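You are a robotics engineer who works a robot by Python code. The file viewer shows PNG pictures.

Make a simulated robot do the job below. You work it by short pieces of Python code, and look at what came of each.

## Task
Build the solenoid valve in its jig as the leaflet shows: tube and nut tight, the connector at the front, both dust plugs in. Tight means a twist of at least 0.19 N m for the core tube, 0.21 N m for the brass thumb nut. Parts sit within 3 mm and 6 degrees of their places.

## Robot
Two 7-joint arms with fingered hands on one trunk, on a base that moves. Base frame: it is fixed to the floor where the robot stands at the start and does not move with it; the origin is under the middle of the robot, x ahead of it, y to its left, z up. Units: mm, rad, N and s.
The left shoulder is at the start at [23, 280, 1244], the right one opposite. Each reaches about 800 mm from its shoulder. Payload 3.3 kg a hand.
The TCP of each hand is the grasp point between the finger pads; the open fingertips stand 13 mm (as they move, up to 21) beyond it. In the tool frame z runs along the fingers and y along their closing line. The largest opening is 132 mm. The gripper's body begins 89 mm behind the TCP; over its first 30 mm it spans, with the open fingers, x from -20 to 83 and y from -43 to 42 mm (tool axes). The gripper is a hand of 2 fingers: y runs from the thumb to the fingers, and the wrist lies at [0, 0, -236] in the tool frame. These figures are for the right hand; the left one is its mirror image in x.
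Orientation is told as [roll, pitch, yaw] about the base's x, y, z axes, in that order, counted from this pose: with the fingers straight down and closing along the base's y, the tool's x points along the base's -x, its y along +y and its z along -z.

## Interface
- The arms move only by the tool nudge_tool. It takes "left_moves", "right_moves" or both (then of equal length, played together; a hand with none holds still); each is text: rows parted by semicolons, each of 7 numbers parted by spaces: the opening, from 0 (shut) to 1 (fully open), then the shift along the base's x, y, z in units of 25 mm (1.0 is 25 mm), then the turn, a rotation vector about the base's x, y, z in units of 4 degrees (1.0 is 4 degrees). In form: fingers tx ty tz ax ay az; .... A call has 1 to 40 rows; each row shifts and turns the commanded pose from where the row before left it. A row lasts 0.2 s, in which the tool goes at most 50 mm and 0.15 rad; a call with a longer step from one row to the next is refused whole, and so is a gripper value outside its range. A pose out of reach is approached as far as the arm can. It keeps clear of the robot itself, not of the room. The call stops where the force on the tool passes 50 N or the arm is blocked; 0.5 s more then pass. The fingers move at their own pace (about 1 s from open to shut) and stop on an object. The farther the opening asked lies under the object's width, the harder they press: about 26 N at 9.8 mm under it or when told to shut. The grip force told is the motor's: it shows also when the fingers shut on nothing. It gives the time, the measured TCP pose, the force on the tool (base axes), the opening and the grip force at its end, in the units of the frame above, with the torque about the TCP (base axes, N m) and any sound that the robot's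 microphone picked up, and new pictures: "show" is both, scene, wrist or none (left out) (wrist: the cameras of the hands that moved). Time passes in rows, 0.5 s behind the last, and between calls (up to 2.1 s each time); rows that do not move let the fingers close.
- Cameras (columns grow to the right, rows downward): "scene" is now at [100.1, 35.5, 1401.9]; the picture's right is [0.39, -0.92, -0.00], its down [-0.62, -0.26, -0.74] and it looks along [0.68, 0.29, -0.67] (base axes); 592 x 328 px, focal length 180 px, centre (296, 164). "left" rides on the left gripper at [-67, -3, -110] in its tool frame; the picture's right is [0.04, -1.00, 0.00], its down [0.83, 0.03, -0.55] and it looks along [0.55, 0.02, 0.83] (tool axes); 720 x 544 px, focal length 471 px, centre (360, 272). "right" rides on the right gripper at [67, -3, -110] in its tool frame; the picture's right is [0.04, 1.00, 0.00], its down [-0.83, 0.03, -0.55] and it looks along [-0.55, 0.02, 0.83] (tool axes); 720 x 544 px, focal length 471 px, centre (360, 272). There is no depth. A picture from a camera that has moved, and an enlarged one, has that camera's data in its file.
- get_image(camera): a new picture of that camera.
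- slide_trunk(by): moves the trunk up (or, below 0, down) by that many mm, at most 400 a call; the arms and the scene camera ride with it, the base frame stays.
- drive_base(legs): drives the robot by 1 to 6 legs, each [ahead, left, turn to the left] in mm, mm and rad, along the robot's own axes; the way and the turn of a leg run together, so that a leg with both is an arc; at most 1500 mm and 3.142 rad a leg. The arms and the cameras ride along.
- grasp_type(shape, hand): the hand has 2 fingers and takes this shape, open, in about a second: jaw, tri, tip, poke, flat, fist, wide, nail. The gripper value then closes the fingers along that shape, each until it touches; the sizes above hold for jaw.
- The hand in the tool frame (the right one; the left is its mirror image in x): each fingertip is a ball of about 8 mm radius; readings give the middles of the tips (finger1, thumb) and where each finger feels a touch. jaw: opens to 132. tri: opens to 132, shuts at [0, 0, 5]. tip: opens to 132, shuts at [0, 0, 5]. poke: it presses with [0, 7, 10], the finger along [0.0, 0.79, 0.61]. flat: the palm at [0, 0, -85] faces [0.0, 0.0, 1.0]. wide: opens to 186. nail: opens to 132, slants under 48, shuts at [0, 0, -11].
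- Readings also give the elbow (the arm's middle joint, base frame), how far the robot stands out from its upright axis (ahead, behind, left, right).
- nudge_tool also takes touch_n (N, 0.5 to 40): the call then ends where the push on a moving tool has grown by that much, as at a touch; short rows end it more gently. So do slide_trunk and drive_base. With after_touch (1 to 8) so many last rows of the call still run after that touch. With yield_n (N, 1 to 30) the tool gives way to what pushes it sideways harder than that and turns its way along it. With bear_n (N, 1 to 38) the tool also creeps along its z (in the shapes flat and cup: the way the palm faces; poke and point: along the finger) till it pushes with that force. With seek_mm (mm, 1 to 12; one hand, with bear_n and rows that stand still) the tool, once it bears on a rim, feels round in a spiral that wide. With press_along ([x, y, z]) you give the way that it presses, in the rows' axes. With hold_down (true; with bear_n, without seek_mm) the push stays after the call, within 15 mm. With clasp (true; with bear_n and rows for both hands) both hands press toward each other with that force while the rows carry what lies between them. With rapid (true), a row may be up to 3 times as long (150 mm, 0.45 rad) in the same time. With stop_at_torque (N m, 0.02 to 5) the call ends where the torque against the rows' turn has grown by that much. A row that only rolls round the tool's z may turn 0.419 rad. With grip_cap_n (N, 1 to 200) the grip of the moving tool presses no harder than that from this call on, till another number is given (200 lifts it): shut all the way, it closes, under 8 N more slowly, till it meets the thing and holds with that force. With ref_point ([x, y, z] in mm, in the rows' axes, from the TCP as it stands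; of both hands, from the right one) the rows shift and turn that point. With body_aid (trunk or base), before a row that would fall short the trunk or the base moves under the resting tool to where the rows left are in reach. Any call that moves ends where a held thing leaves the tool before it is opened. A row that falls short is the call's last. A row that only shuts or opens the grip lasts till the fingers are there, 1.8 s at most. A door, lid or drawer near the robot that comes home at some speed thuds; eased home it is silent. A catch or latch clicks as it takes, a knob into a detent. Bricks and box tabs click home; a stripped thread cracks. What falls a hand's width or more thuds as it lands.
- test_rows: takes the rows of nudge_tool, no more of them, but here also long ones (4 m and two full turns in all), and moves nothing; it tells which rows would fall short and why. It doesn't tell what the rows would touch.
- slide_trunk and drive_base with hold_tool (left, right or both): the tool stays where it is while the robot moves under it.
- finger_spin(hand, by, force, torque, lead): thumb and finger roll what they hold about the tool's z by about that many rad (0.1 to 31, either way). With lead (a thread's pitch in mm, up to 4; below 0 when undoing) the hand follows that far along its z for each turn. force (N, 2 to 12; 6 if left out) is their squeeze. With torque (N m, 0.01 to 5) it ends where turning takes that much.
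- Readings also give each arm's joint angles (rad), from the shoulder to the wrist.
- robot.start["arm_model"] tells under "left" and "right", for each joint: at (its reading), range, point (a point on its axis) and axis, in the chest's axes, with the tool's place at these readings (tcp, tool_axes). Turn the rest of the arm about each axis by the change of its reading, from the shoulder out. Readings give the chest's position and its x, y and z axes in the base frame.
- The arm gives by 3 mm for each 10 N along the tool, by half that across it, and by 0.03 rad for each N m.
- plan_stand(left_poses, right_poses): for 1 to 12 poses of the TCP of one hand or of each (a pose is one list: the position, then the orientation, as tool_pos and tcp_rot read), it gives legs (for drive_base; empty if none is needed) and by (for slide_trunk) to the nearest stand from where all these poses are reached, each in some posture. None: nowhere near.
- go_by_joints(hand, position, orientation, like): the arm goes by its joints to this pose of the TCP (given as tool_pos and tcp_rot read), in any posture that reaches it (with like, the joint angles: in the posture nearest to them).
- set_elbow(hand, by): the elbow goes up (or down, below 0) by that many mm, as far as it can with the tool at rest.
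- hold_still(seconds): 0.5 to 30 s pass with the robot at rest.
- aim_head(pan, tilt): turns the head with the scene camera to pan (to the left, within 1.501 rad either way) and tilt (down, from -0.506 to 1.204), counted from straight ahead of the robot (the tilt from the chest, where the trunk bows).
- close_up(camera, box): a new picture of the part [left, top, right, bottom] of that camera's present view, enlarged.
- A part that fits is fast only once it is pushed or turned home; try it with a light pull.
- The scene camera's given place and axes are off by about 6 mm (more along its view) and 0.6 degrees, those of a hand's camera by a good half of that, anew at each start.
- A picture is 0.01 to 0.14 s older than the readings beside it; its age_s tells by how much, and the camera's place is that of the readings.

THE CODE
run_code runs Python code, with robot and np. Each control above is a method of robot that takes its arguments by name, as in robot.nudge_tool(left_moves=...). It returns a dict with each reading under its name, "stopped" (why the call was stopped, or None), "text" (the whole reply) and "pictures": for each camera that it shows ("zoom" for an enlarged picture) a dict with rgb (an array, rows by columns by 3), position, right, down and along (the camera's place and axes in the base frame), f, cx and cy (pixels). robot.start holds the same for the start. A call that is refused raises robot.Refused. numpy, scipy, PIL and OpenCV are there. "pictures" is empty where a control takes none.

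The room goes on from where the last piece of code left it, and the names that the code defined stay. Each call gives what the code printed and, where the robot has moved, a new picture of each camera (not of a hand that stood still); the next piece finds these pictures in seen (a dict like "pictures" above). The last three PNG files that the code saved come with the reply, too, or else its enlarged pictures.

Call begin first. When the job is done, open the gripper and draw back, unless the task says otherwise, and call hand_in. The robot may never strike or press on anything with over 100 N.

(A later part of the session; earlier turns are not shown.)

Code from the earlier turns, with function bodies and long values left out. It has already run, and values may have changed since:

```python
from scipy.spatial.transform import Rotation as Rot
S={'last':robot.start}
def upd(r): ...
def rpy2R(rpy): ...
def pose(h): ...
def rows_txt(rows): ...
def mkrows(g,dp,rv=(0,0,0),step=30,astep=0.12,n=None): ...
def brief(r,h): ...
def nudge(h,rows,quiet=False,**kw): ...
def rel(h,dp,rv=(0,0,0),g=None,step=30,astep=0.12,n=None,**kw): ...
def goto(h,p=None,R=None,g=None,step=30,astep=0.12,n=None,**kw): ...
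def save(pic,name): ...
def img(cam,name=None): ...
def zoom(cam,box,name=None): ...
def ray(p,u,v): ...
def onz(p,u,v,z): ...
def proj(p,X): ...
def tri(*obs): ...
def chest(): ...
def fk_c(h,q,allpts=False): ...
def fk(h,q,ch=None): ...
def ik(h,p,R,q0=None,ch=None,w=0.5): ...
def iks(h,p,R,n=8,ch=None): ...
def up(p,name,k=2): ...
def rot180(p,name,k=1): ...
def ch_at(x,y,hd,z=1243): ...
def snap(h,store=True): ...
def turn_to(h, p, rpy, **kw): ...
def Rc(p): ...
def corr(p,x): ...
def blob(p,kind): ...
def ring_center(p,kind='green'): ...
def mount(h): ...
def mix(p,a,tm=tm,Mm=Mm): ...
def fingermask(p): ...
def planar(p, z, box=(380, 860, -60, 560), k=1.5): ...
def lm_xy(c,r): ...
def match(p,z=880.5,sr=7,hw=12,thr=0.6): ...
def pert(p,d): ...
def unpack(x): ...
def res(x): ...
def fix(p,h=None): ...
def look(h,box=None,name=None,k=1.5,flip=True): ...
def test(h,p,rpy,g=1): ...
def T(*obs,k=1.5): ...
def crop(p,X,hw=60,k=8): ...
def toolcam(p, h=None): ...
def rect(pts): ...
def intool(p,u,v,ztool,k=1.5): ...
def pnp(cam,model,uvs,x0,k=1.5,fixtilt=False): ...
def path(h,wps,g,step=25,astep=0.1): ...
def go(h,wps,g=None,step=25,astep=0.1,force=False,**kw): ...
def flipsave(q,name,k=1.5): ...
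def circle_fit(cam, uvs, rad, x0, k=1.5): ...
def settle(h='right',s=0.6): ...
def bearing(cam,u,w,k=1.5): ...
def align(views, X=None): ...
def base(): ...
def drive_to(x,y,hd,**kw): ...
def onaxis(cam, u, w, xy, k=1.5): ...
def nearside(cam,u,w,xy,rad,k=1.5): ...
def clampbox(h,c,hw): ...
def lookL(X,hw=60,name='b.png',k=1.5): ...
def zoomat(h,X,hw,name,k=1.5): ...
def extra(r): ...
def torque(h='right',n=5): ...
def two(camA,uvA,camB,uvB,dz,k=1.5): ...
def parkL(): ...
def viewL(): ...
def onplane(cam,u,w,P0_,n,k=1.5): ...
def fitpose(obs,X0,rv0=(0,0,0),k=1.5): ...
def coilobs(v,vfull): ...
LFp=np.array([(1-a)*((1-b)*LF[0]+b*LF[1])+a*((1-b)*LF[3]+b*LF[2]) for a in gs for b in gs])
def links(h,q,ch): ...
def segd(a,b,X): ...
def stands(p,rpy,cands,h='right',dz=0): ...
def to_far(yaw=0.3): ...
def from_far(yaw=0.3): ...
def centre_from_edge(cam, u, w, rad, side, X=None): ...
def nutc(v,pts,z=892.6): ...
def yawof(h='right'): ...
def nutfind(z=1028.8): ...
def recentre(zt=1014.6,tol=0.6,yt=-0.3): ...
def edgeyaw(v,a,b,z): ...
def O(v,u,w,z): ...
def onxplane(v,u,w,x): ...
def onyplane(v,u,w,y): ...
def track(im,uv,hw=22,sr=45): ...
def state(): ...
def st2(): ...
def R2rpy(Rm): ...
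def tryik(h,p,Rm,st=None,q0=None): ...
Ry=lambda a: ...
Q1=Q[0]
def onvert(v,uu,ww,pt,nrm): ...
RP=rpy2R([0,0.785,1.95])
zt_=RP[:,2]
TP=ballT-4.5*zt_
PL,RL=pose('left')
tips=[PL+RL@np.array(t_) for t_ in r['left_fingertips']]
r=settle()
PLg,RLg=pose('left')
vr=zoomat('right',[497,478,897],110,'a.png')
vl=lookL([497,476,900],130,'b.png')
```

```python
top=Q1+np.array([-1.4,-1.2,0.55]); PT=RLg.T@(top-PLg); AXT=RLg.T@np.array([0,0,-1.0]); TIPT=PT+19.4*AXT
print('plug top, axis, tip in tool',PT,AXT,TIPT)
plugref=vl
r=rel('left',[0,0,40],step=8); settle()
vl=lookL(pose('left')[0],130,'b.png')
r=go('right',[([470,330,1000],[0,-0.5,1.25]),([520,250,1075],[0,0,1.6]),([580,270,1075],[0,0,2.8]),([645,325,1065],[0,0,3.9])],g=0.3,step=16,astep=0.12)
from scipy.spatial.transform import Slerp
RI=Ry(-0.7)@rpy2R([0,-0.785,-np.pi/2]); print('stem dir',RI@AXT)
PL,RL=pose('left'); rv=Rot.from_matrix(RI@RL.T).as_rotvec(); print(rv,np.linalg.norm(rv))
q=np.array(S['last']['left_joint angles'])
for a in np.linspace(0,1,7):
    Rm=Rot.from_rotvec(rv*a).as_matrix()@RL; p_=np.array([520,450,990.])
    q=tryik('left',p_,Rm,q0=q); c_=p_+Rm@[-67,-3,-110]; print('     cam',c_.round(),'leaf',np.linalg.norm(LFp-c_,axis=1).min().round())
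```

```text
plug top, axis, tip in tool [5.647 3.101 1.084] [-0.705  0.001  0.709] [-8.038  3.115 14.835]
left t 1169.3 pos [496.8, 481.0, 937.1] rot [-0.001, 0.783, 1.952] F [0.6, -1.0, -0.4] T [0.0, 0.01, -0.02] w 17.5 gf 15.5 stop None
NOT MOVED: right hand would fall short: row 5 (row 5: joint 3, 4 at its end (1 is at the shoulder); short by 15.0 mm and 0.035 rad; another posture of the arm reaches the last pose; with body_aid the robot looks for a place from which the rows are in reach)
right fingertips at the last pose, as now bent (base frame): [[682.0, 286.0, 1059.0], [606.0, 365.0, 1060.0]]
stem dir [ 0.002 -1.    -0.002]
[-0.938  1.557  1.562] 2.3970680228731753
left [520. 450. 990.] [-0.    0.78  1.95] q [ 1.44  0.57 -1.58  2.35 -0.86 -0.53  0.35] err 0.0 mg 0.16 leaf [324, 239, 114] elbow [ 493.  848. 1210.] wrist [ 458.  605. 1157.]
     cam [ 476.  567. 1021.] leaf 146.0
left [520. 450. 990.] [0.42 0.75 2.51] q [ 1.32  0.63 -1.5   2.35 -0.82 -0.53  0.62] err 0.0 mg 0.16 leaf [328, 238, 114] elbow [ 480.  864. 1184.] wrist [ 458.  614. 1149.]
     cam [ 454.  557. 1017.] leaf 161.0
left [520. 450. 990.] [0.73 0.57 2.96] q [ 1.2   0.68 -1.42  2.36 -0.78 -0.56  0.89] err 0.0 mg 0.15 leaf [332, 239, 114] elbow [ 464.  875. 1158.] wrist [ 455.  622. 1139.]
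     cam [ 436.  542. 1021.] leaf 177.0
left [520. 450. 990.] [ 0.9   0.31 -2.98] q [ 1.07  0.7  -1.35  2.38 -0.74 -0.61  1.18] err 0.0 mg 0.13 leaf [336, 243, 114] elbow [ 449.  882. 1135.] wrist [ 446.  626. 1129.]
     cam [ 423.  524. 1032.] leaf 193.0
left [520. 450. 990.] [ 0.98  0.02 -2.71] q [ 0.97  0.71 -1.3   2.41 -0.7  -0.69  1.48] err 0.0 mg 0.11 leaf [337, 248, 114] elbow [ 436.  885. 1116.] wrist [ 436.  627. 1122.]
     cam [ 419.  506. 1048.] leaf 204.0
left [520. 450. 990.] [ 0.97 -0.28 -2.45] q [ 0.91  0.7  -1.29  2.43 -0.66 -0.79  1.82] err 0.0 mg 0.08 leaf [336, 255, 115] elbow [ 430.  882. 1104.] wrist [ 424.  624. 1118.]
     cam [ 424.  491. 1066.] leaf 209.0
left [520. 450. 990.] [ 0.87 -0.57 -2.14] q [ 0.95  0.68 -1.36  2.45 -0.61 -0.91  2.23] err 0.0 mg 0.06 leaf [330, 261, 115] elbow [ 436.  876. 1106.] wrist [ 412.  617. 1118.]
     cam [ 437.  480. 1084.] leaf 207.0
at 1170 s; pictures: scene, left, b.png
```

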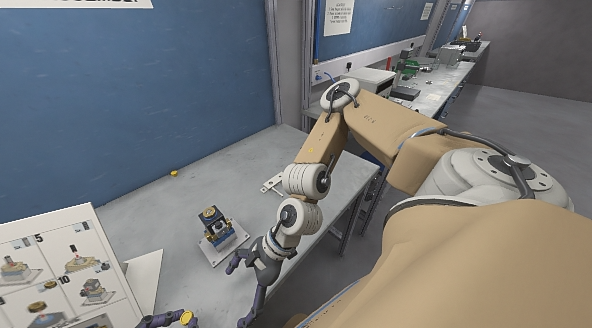

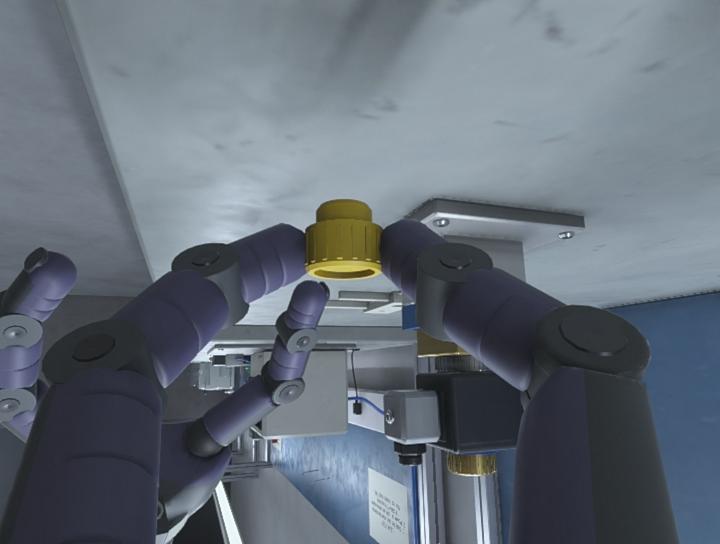

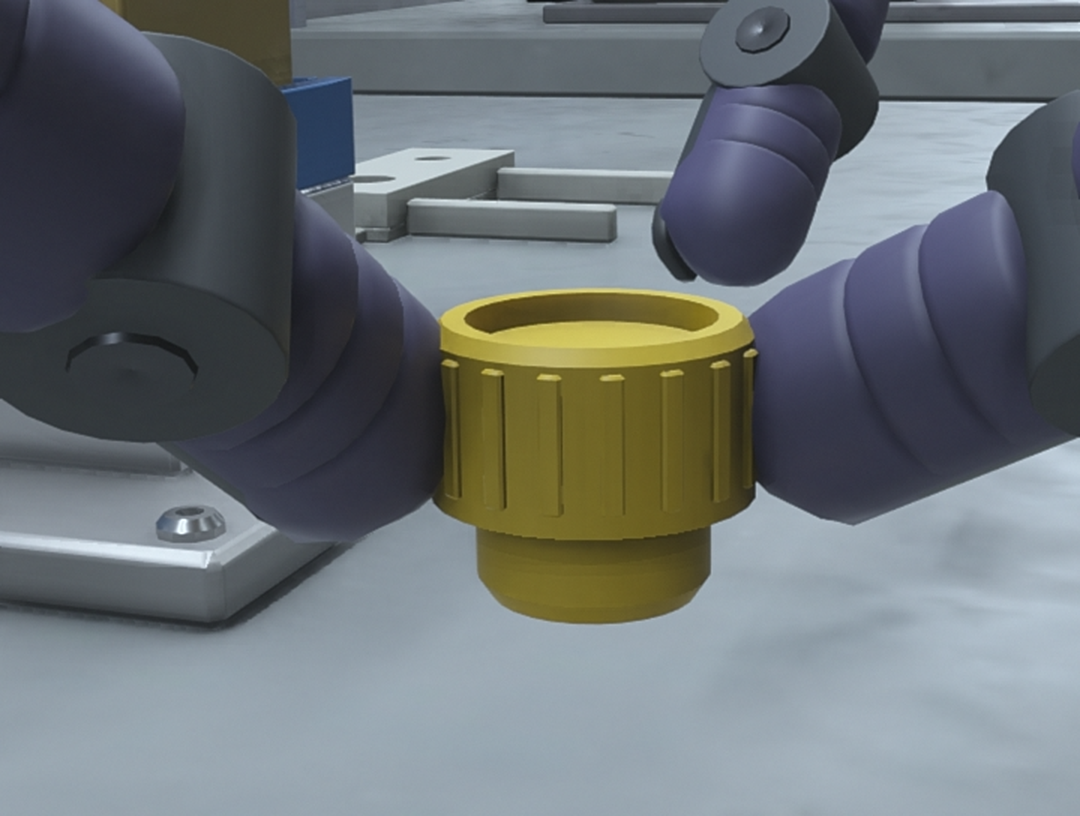

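```python
r=nudge('right',[[0.3,0,0,0,0,0,0]])
r=go('right',[([480,365,965],[0,-0.25,1.25]),([510,330,1030],[0,0,1.3]),([545,290,1075],[0,0,1.8]),([590,280,1075],[0,0,2.9]),([645,325,1065],[0,0,3.9])],g=0.3,step=16,astep=0.12)
if r is not None:
    PT=np.array([3.7,0.5,1.0]); TIPT=PT+19.4*AXT
    PORT=np.array([624.2,372.3,941.6])
    PI=PORT+[0,30,0]-RI@TIPT; print(PI)
    Rh=Rot.from_rotvec(rv*0.5).as_matrix()@RL
    r=go('left',[([520,455,960],RL),([540,440,965],Rh),([560,430,960],RI),(PI,RI)],step=12,astep=0.08); settle()
    PL,RL=pose('left'); tip=PL+RL@TIPT; print(tip)
    vr=zoomat('right',[624,388,942],80,'a.png')
    vl=lookL([624,388,942],140,'b.png')
```

```text
right t 1171.6 pos [461.7, 385.2, 934.8] rot [0.005, -0.747, 1.249] F [0.2, 0.0, 0.2] T [0.02, -0.01, -0.01] w 39.1 gf 0.1 stop None
right t 1179.4 pos [645.3, 325.4, 1063.8] rot [-0.004, -0.004, -2.378] F [-1.6, 0.7, 0.1] T [-0.01, 0.02, 0.02] w 39.8 gf 0.1 stop None
[621.632 419.789 943.852]
left t 1187.8 pos [620.9, 418.6, 944.5] rot [0.877, -0.564, -2.151] F [0.7, 0.3, -0.3] T [-0.01, 0.04, -0.01] w 17.6 gf 15.0 stop None
[623.185 401.205 942.5  ]
at 1188 s; pictures: scene, right, left, a.png, b.png
```

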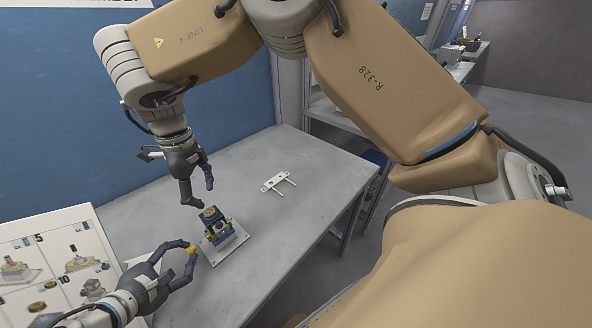

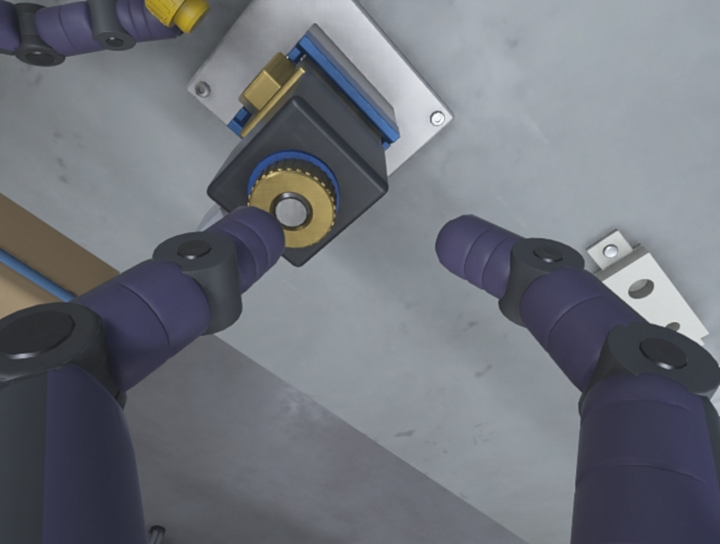

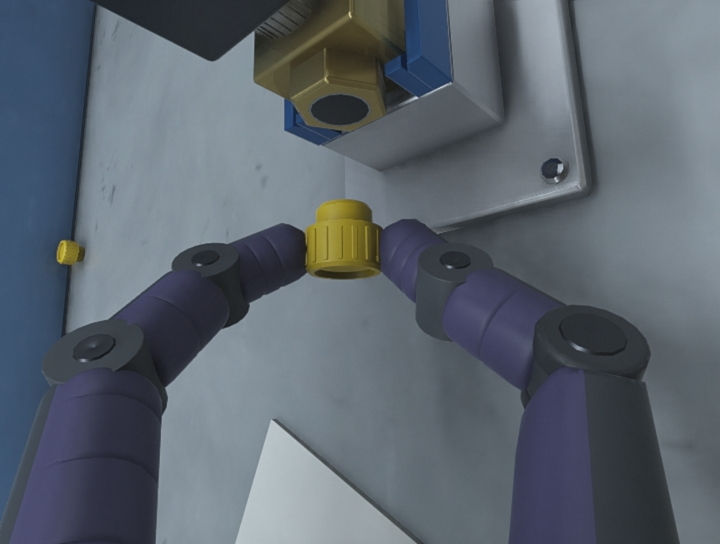

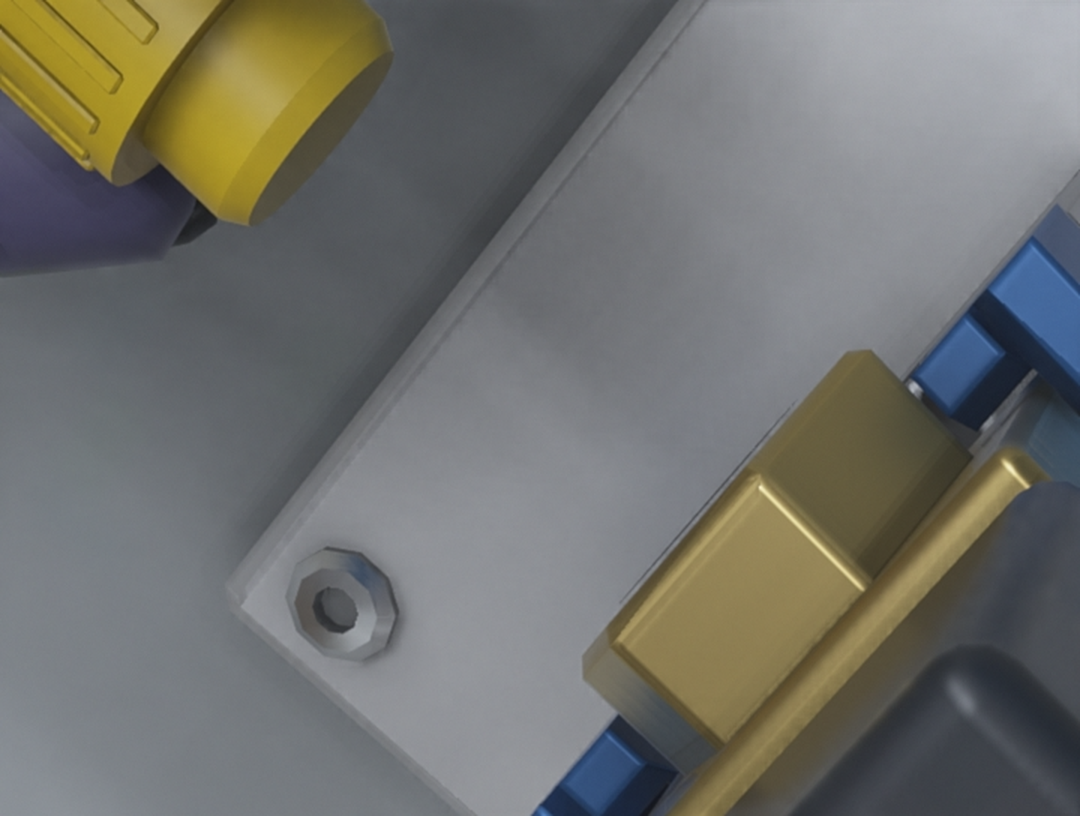

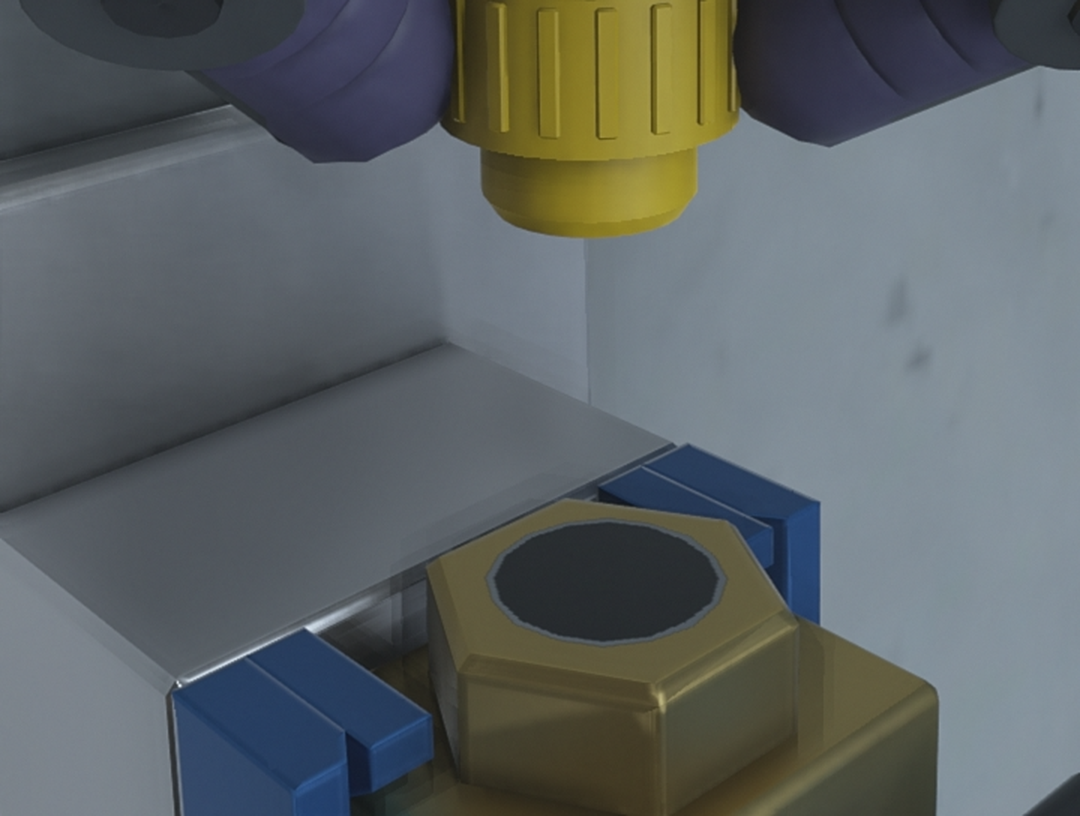

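```python
r=rel('left',[0.5,-23,-0.3],n=6,touch_n=2); settle()
PL,RL=pose('left'); tip=PL+RL@TIPT; print(tip)
vr=zoomat('right',[624,376,942],70,'a.png')
vl=lookL([624,378,942],110,'b.png')
def alignY(views,X):
    A=[];b=[]
    for cam,a,t_ in views:
        an=[]
        for uv in (a,t_):
            o,d=ray(cam,uv[0]/1.5,uv[1]/1.5); an.append(np.arctan2(d[2],d[0]))
        dist=np.linalg.norm((np.array(X)-cam['position'])[[0,2]])
        A.append([-np.sin(an[1]),np.cos(an[1])]); b.append(((an[1]-an[0]+np.pi)%(2*np.pi)-np.pi)*dist)
    print('offsets',np.round(b,2),np.round(A,2))
    return np.linalg.lstsq(np.array(A),np.array(b),rcond=None)[0]
```

```text
left t 1190.0 pos [620.3, 395.2, 944.8] rot [0.877, -0.564, -2.151] F [0.3, 0.1, 0.3] T [0.01, 0.0, 0.03] w 17.6 gf 15.3 stop None
[622.885 378.005 942.5  ]
at 1191 s; pictures: scene, left, a.png, b.png
```

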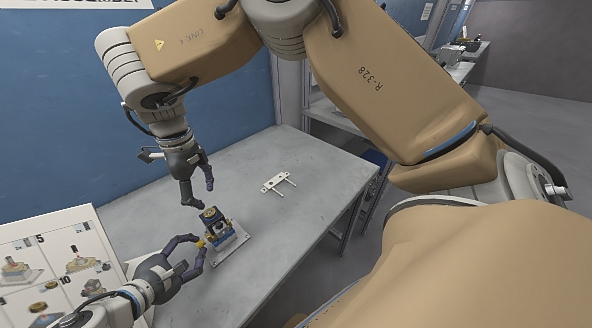

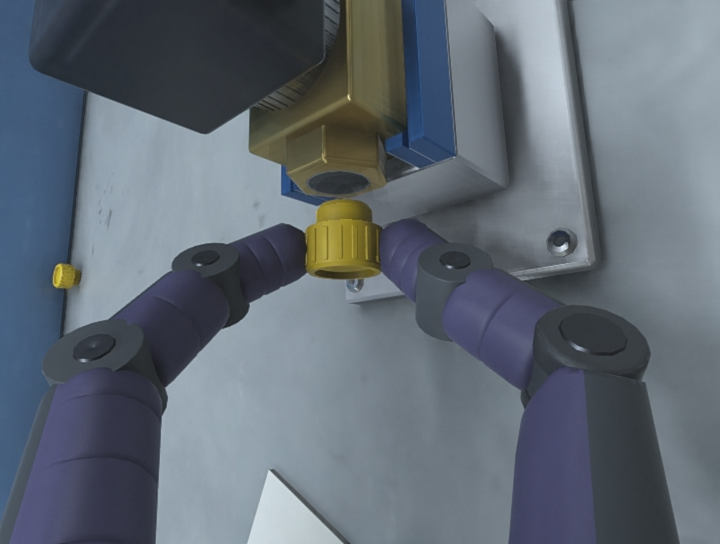

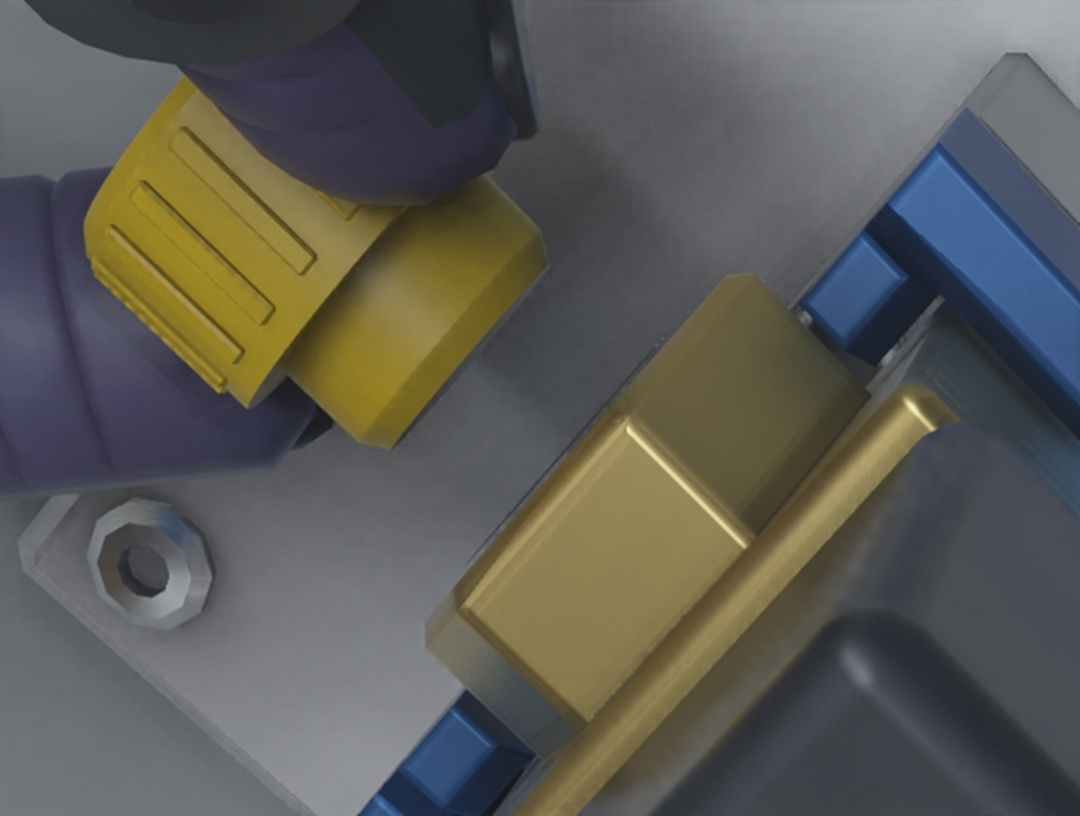

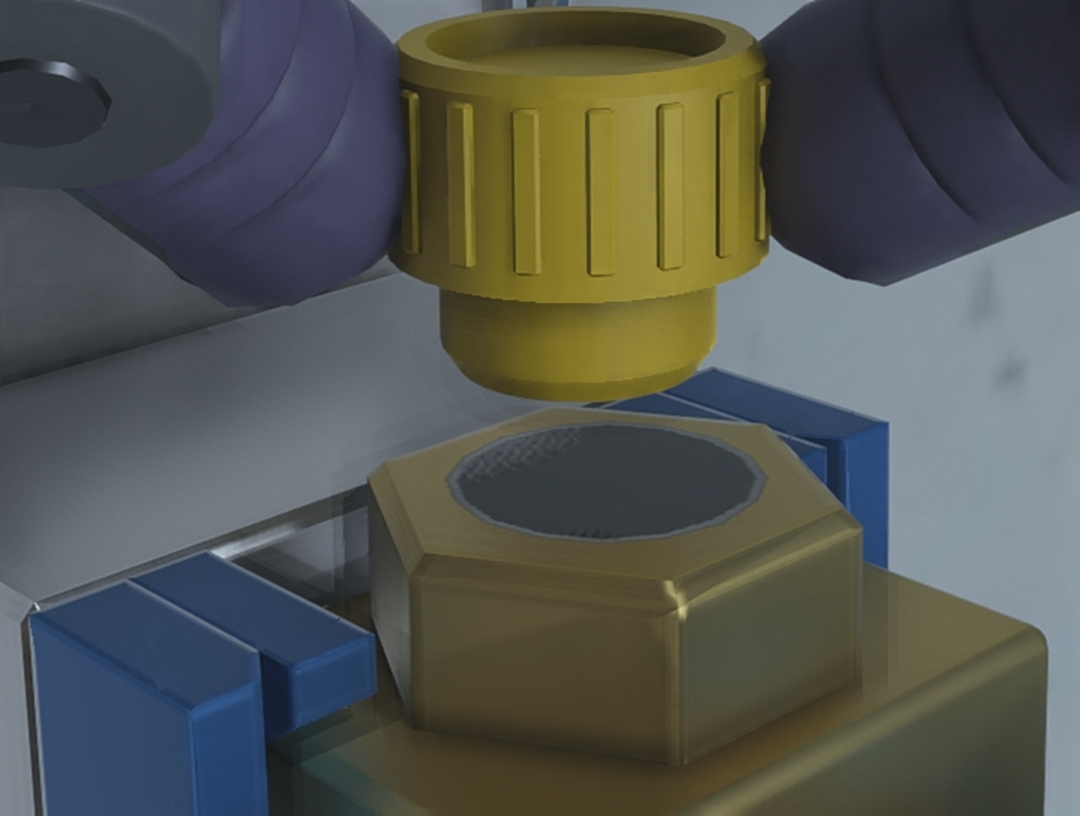

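```python
d=alignY([(vr,(469.5,356),(564.5,454)),(vl,(579,340),(606,482))],PORT); print(d)
print(O(vr,469.5,356,942),O(vr,564.5,454,942))
r=rel('left',[d[0],-5,d[1]],n=4,touch_n=2); settle()
PL,RL=pose('left'); tip=PL+RL@TIPT; print(tip)
vr=zoomat('right',[624,376,942],70,'a.png')
vl=lookL([624,378,942],110,'b.png')
```

```text
offsets [-0.18  1.37] [[ 0.96 -0.28]
 [ 0.72  0.69]]
[0.294 1.662]
[623.415 380.977 942.   ] [623.227 373.728 942.   ]
left t 1191.7 pos [621.4, 390.9, 945.3] rot [0.877, -0.564, -2.151] F [0.4, 0.0, 0.2] T [0.01, 0.04, 0.02] w 17.6 gf 14.9 stop None
[623.785 373.205 943.2  ]
at 1192 s; pictures: scene, left, a.png, b.png
```

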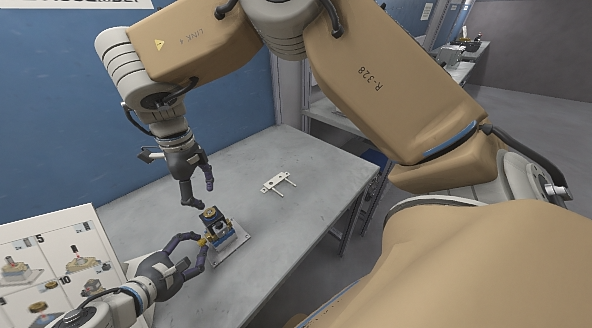

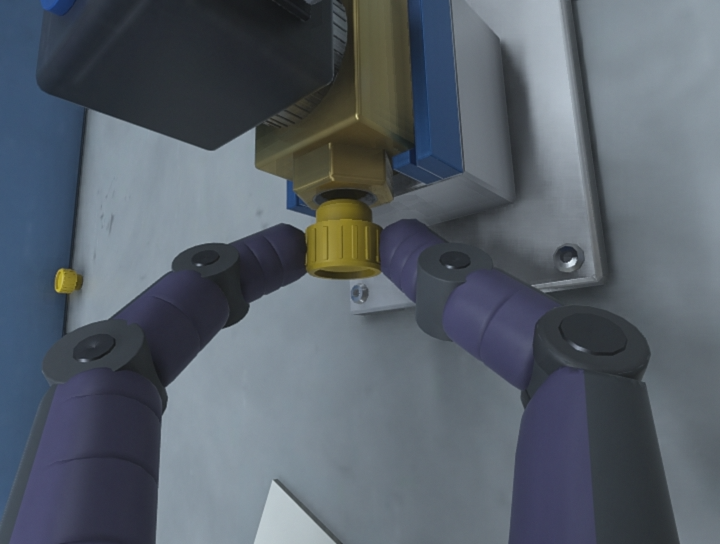

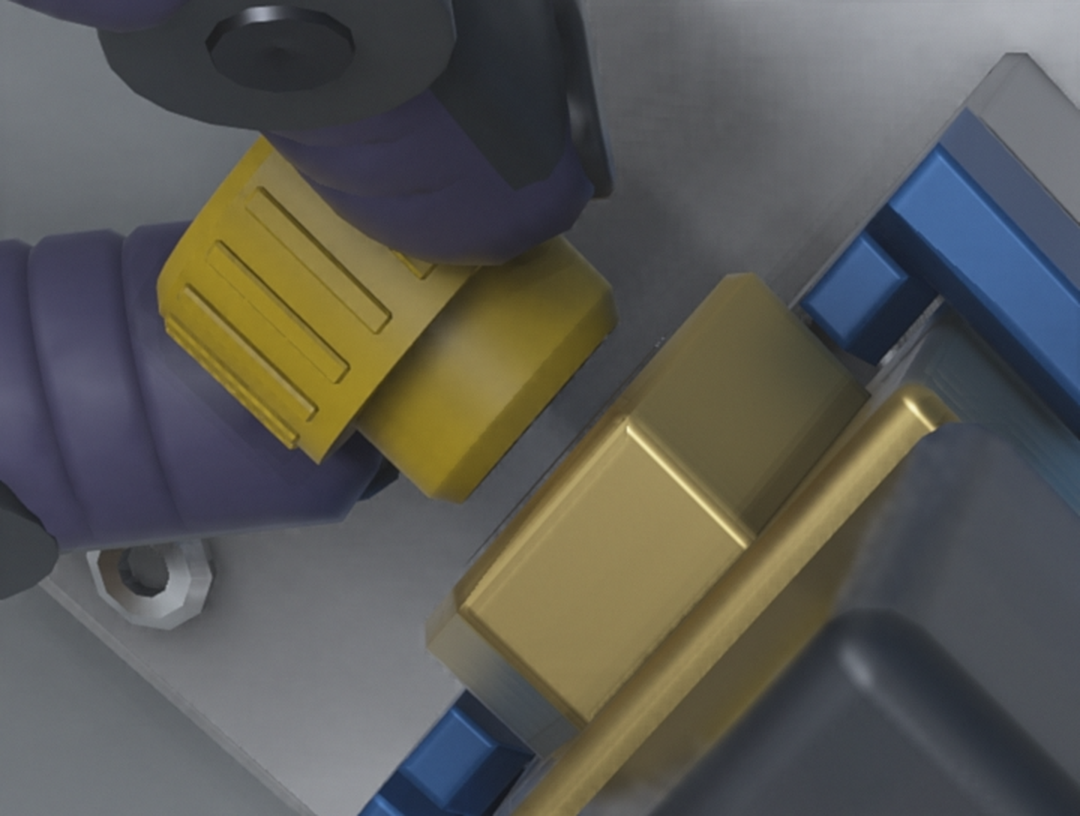

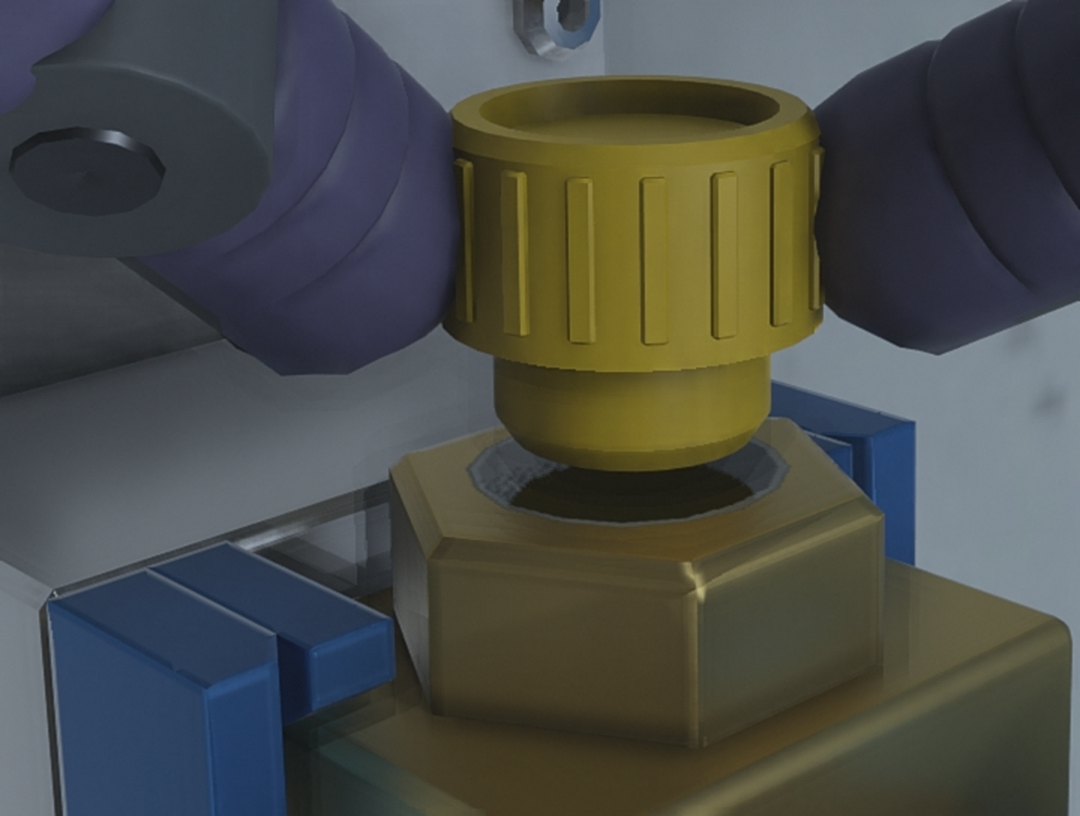

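```python
d=alignY([(vr,(539.5,412.5),(564.5,454)),(vl,(632,410),(629,468))],PORT); print(d)
r=rel('left',[0.5*d[0],-6,0.5*d[1]],n=6,touch_n=2.5,grip_cap_n=20); extra(r)
def heard(r): return [l for l in r['text'].split('\n') if 'heard' in l]
for i in range(12):
    r=nudge('left',mkrows(0,np.array([0,-1.0,0]),np.zeros(3),30,0.1,1),quiet=True); h1=heard(r)
    r=settle(s=1.0); f=np.array(r['left_mean force']); print(i,pose('left')[0],f.round(1),h1+heard(r))
    if f[1]>7 or h1 or heard(r): break
vr=zoomat('right',[624,376,942],70,'a.png')
vl=lookL([624,378,942],110,'b.png')
```

```text
offsets [-0.7  -0.28] [[ 0.96 -0.28]
 [ 0.73  0.69]]
[-0.646  0.282]
left t 1194.2 pos [620.0, 386.2, 944.6] rot [0.879, -0.564, -2.151] F [1.2, 0.6, 0.9] T [-0.01, -0.02, 0.01] w 17.4 gf 19.0 stop stopped in row 6 (left hand): the force on the tool changed by as much as was asked; the commanded pose now lies on the row's line, as far along as the tool got
["left joints allow a turn about the tool's z of: [5.585, -1.745]", "stopped in row 6 (left hand): the force on the tool changed by as much as was asked; the commanded pose now lies on the row's line, as far along as the tool got"]
0 [619.8 385.9 945.1] [ 0.8  1.5 -0.8] []
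1 [621.4 385.5 945.7] [-0.   3.2 -0.3] []
2 [621.  385.  944.7] [0.6 4.2 0. ] []
3 [621.  384.7 944.9] [-1.1  4.9 -0.6] []
4 [620.5 383.  945.7] [-1.   5.7 -0.8] []
5 [620.6 382.6 945.4] [-0.9  6.7  0.2] []
6 [621.3 381.1 946.7] [0.2 4.8 0. ] ['heard: snap']
at 1204 s; pictures: scene, left, a.png, b.png
```

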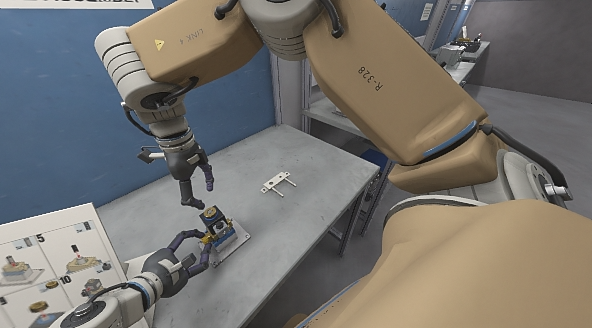

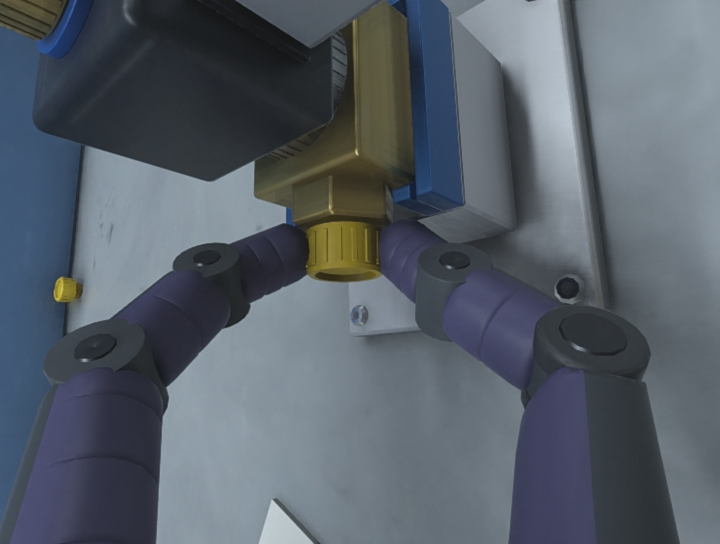

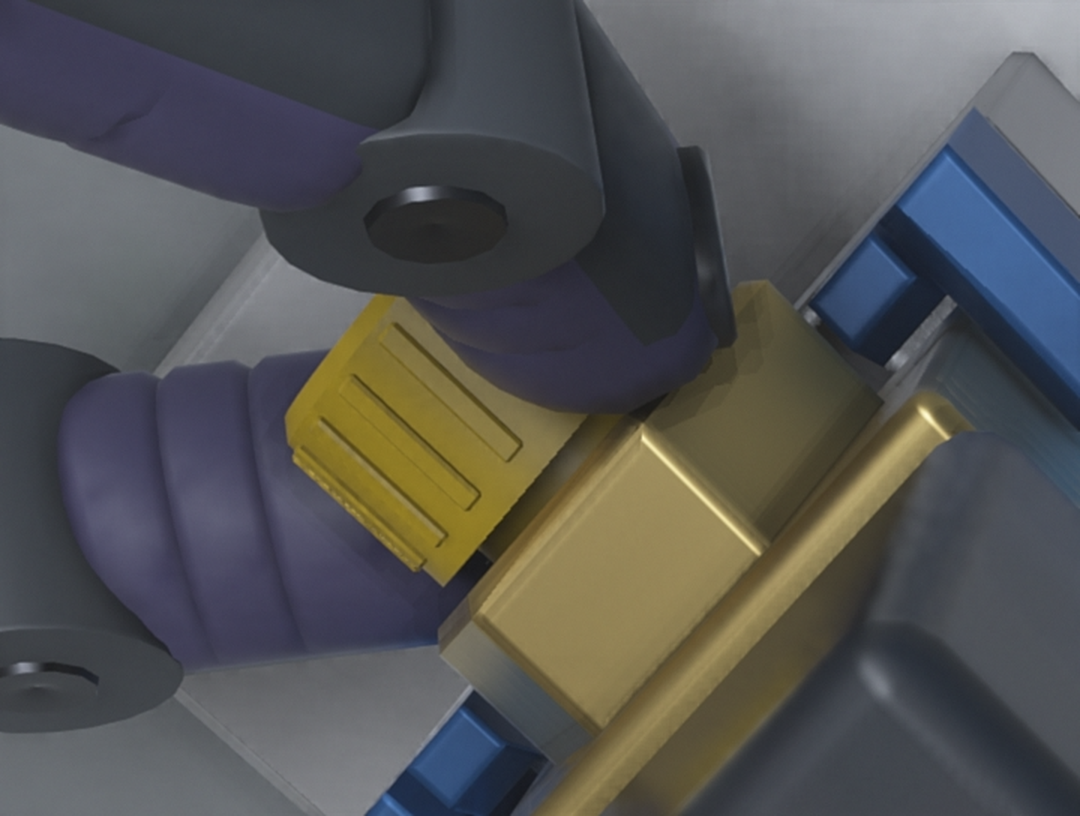

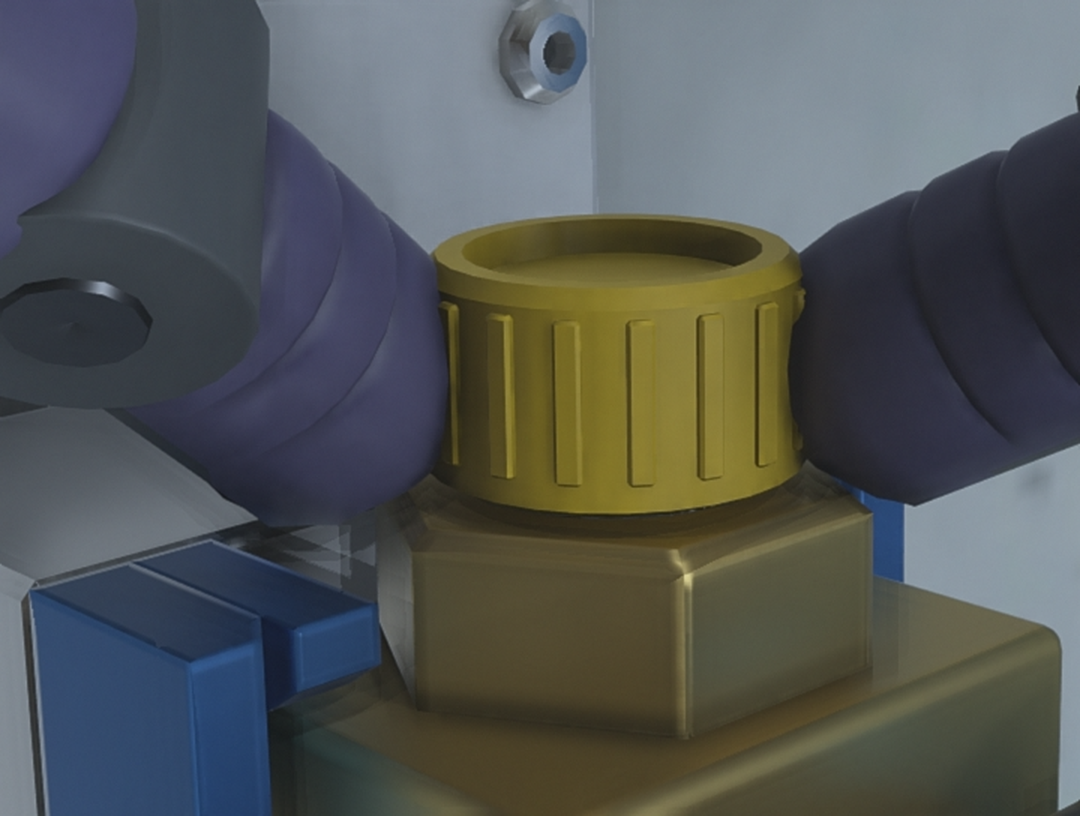

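```python
for i in range(5):
    r=nudge('left',mkrows(0,np.array([0,-0.8,0]),np.zeros(3),30,0.1,1),quiet=True); h1=heard(r)
    r=settle(s=1.0); f=np.array(r['left_mean force']); print(i,pose('left')[0],f.round(1),h1+heard(r))
    if f[1]>9.5: break
vr=zoomat('right',[624,376,942],70,'a.png')
vl=lookL([624,378,942],110,'b.png')
```

```text
0 [621.5 380.8 946.7] [-1.1  6.4  0.2] []
1 [621.5 380.8 946.7] [-1.3  6.6  0.4] []
2 [621.4 380.6 946.7] [-0.5  8.4  0.7] []
3 [620.7 381.3 946.9] [-1.7 10.6  1.1] []
at 1209 s; pictures: scene, a.png, b.png
```

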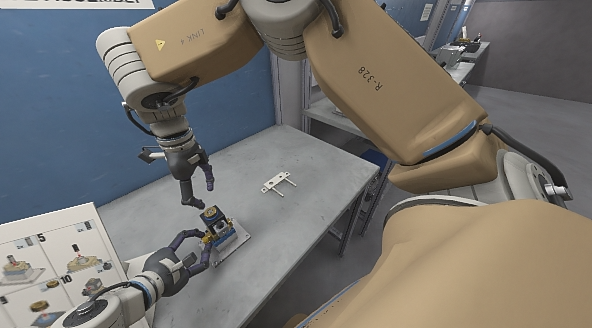

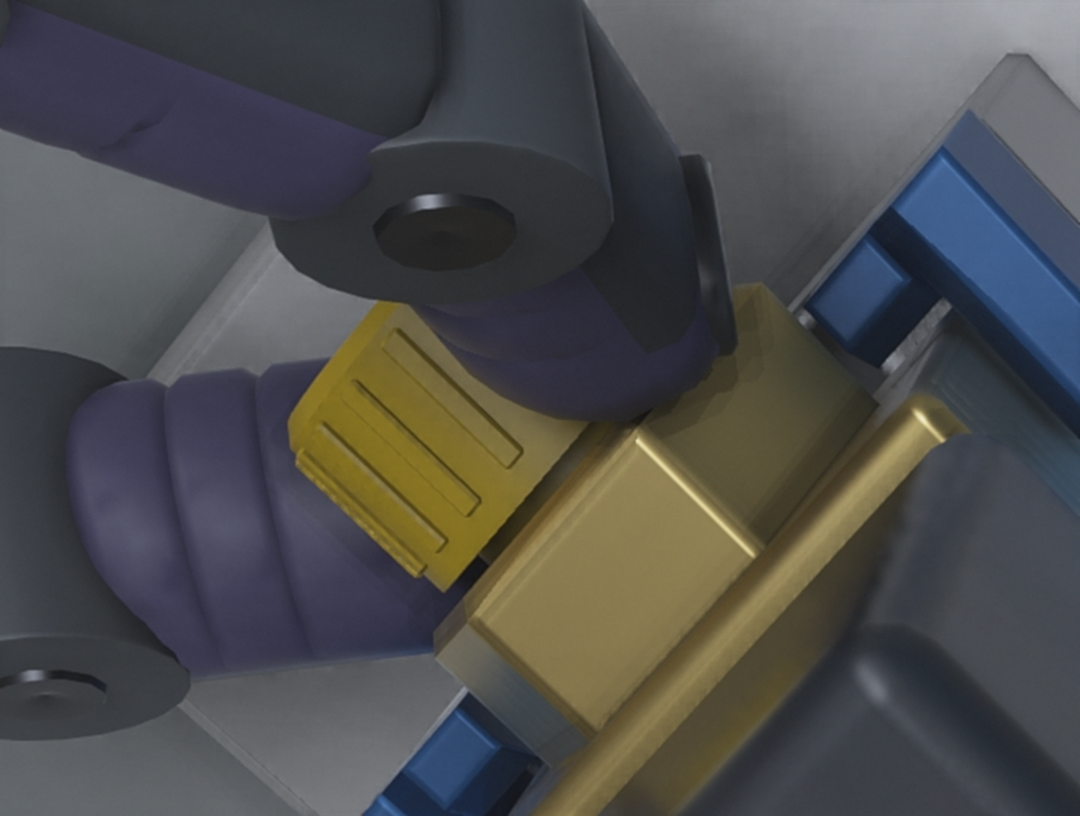

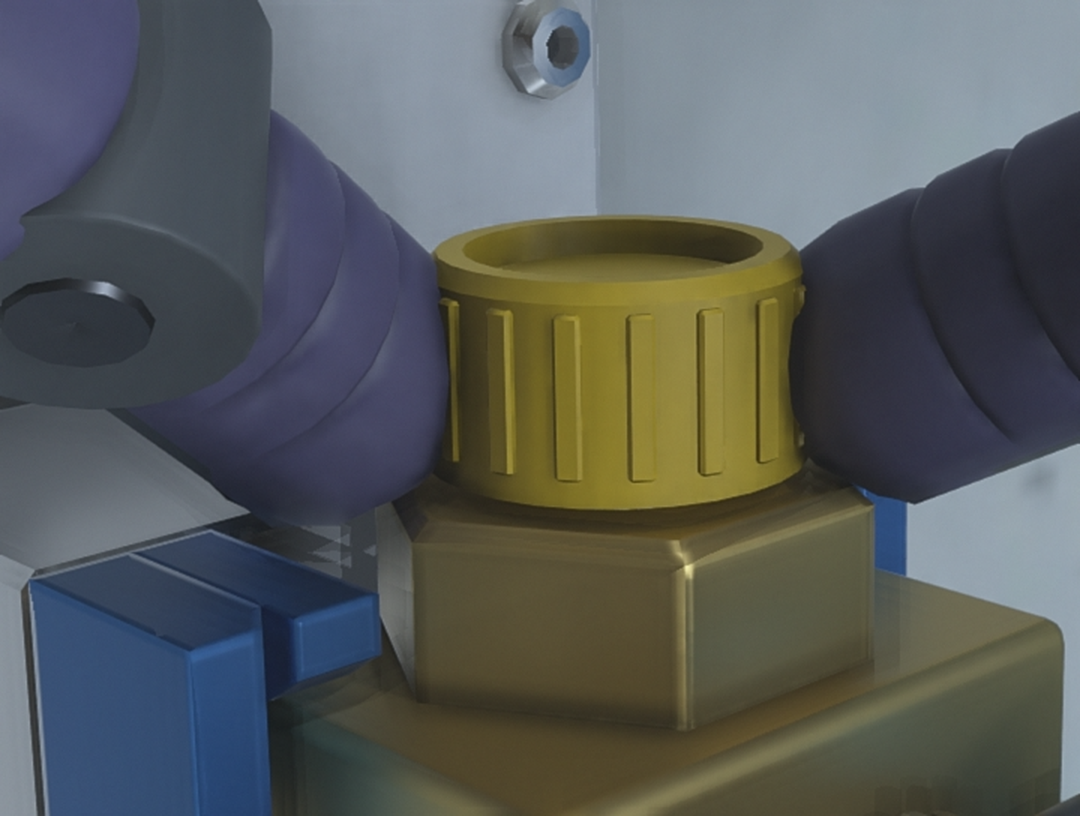

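```python
for i in range(10):
    r=nudge('left',mkrows(0,np.array([0,1.0 if f[1]>2 else 0.6,0]),np.zeros(3),30,0.1,1),quiet=True); h1=heard(r)
    r=settle(s=1.0); f=np.array(r['left_mean force']); print(i,pose('left')[0],f.round(1),h1+heard(r))
    if f[1]<-1.8: break
vl=lookL([624,378,942],110,'b.png')
r=nudge('left',[[0.3,0,0,0,0,0,0]])
r=rel('left',[-8,32,8],step=8); settle()
vr=zoomat('right',[624,376,942],70,'a.png')
vl=lookL([624,378,942],110,'c.png')
```

```text
0 [620.7 381.4 946.9] [-1.6  8.2  0.7] []
1 [620.6 381.5 946.9] [-0.   5.9  0.2] []
2 [620.6 381.5 946.9] [-0.8  4.6  0.2] []
3 [620.3 381.8 946.9] [-0.1  3.3 -0.4] []
4 [621.  381.7 946.1] [-1.2  1.4  0.2] []
5 [621.2 382.  946. ] [-1.3 -1.7  0.9] []
6 [621.2 382.1 946. ] [-1.3 -1.9  1.1] []
left t 1220.2 pos [620.7, 381.7, 944.6] rot [0.877, -0.566, -2.151] F [0.6, 0.0, 0.0] T [-0.01, 0.0, 0.02] w 38.6 gf 0.0 stop None
left t 1221.7 pos [613.0, 415.1, 953.4] rot [0.877, -0.566, -2.151] F [0.4, 0.3, 0.5] T [0.03, -0.04, 0.02] w 38.8 gf 0.1 stop None
at 1222 s; pictures: scene, left, b.png, a.png, c.png
```

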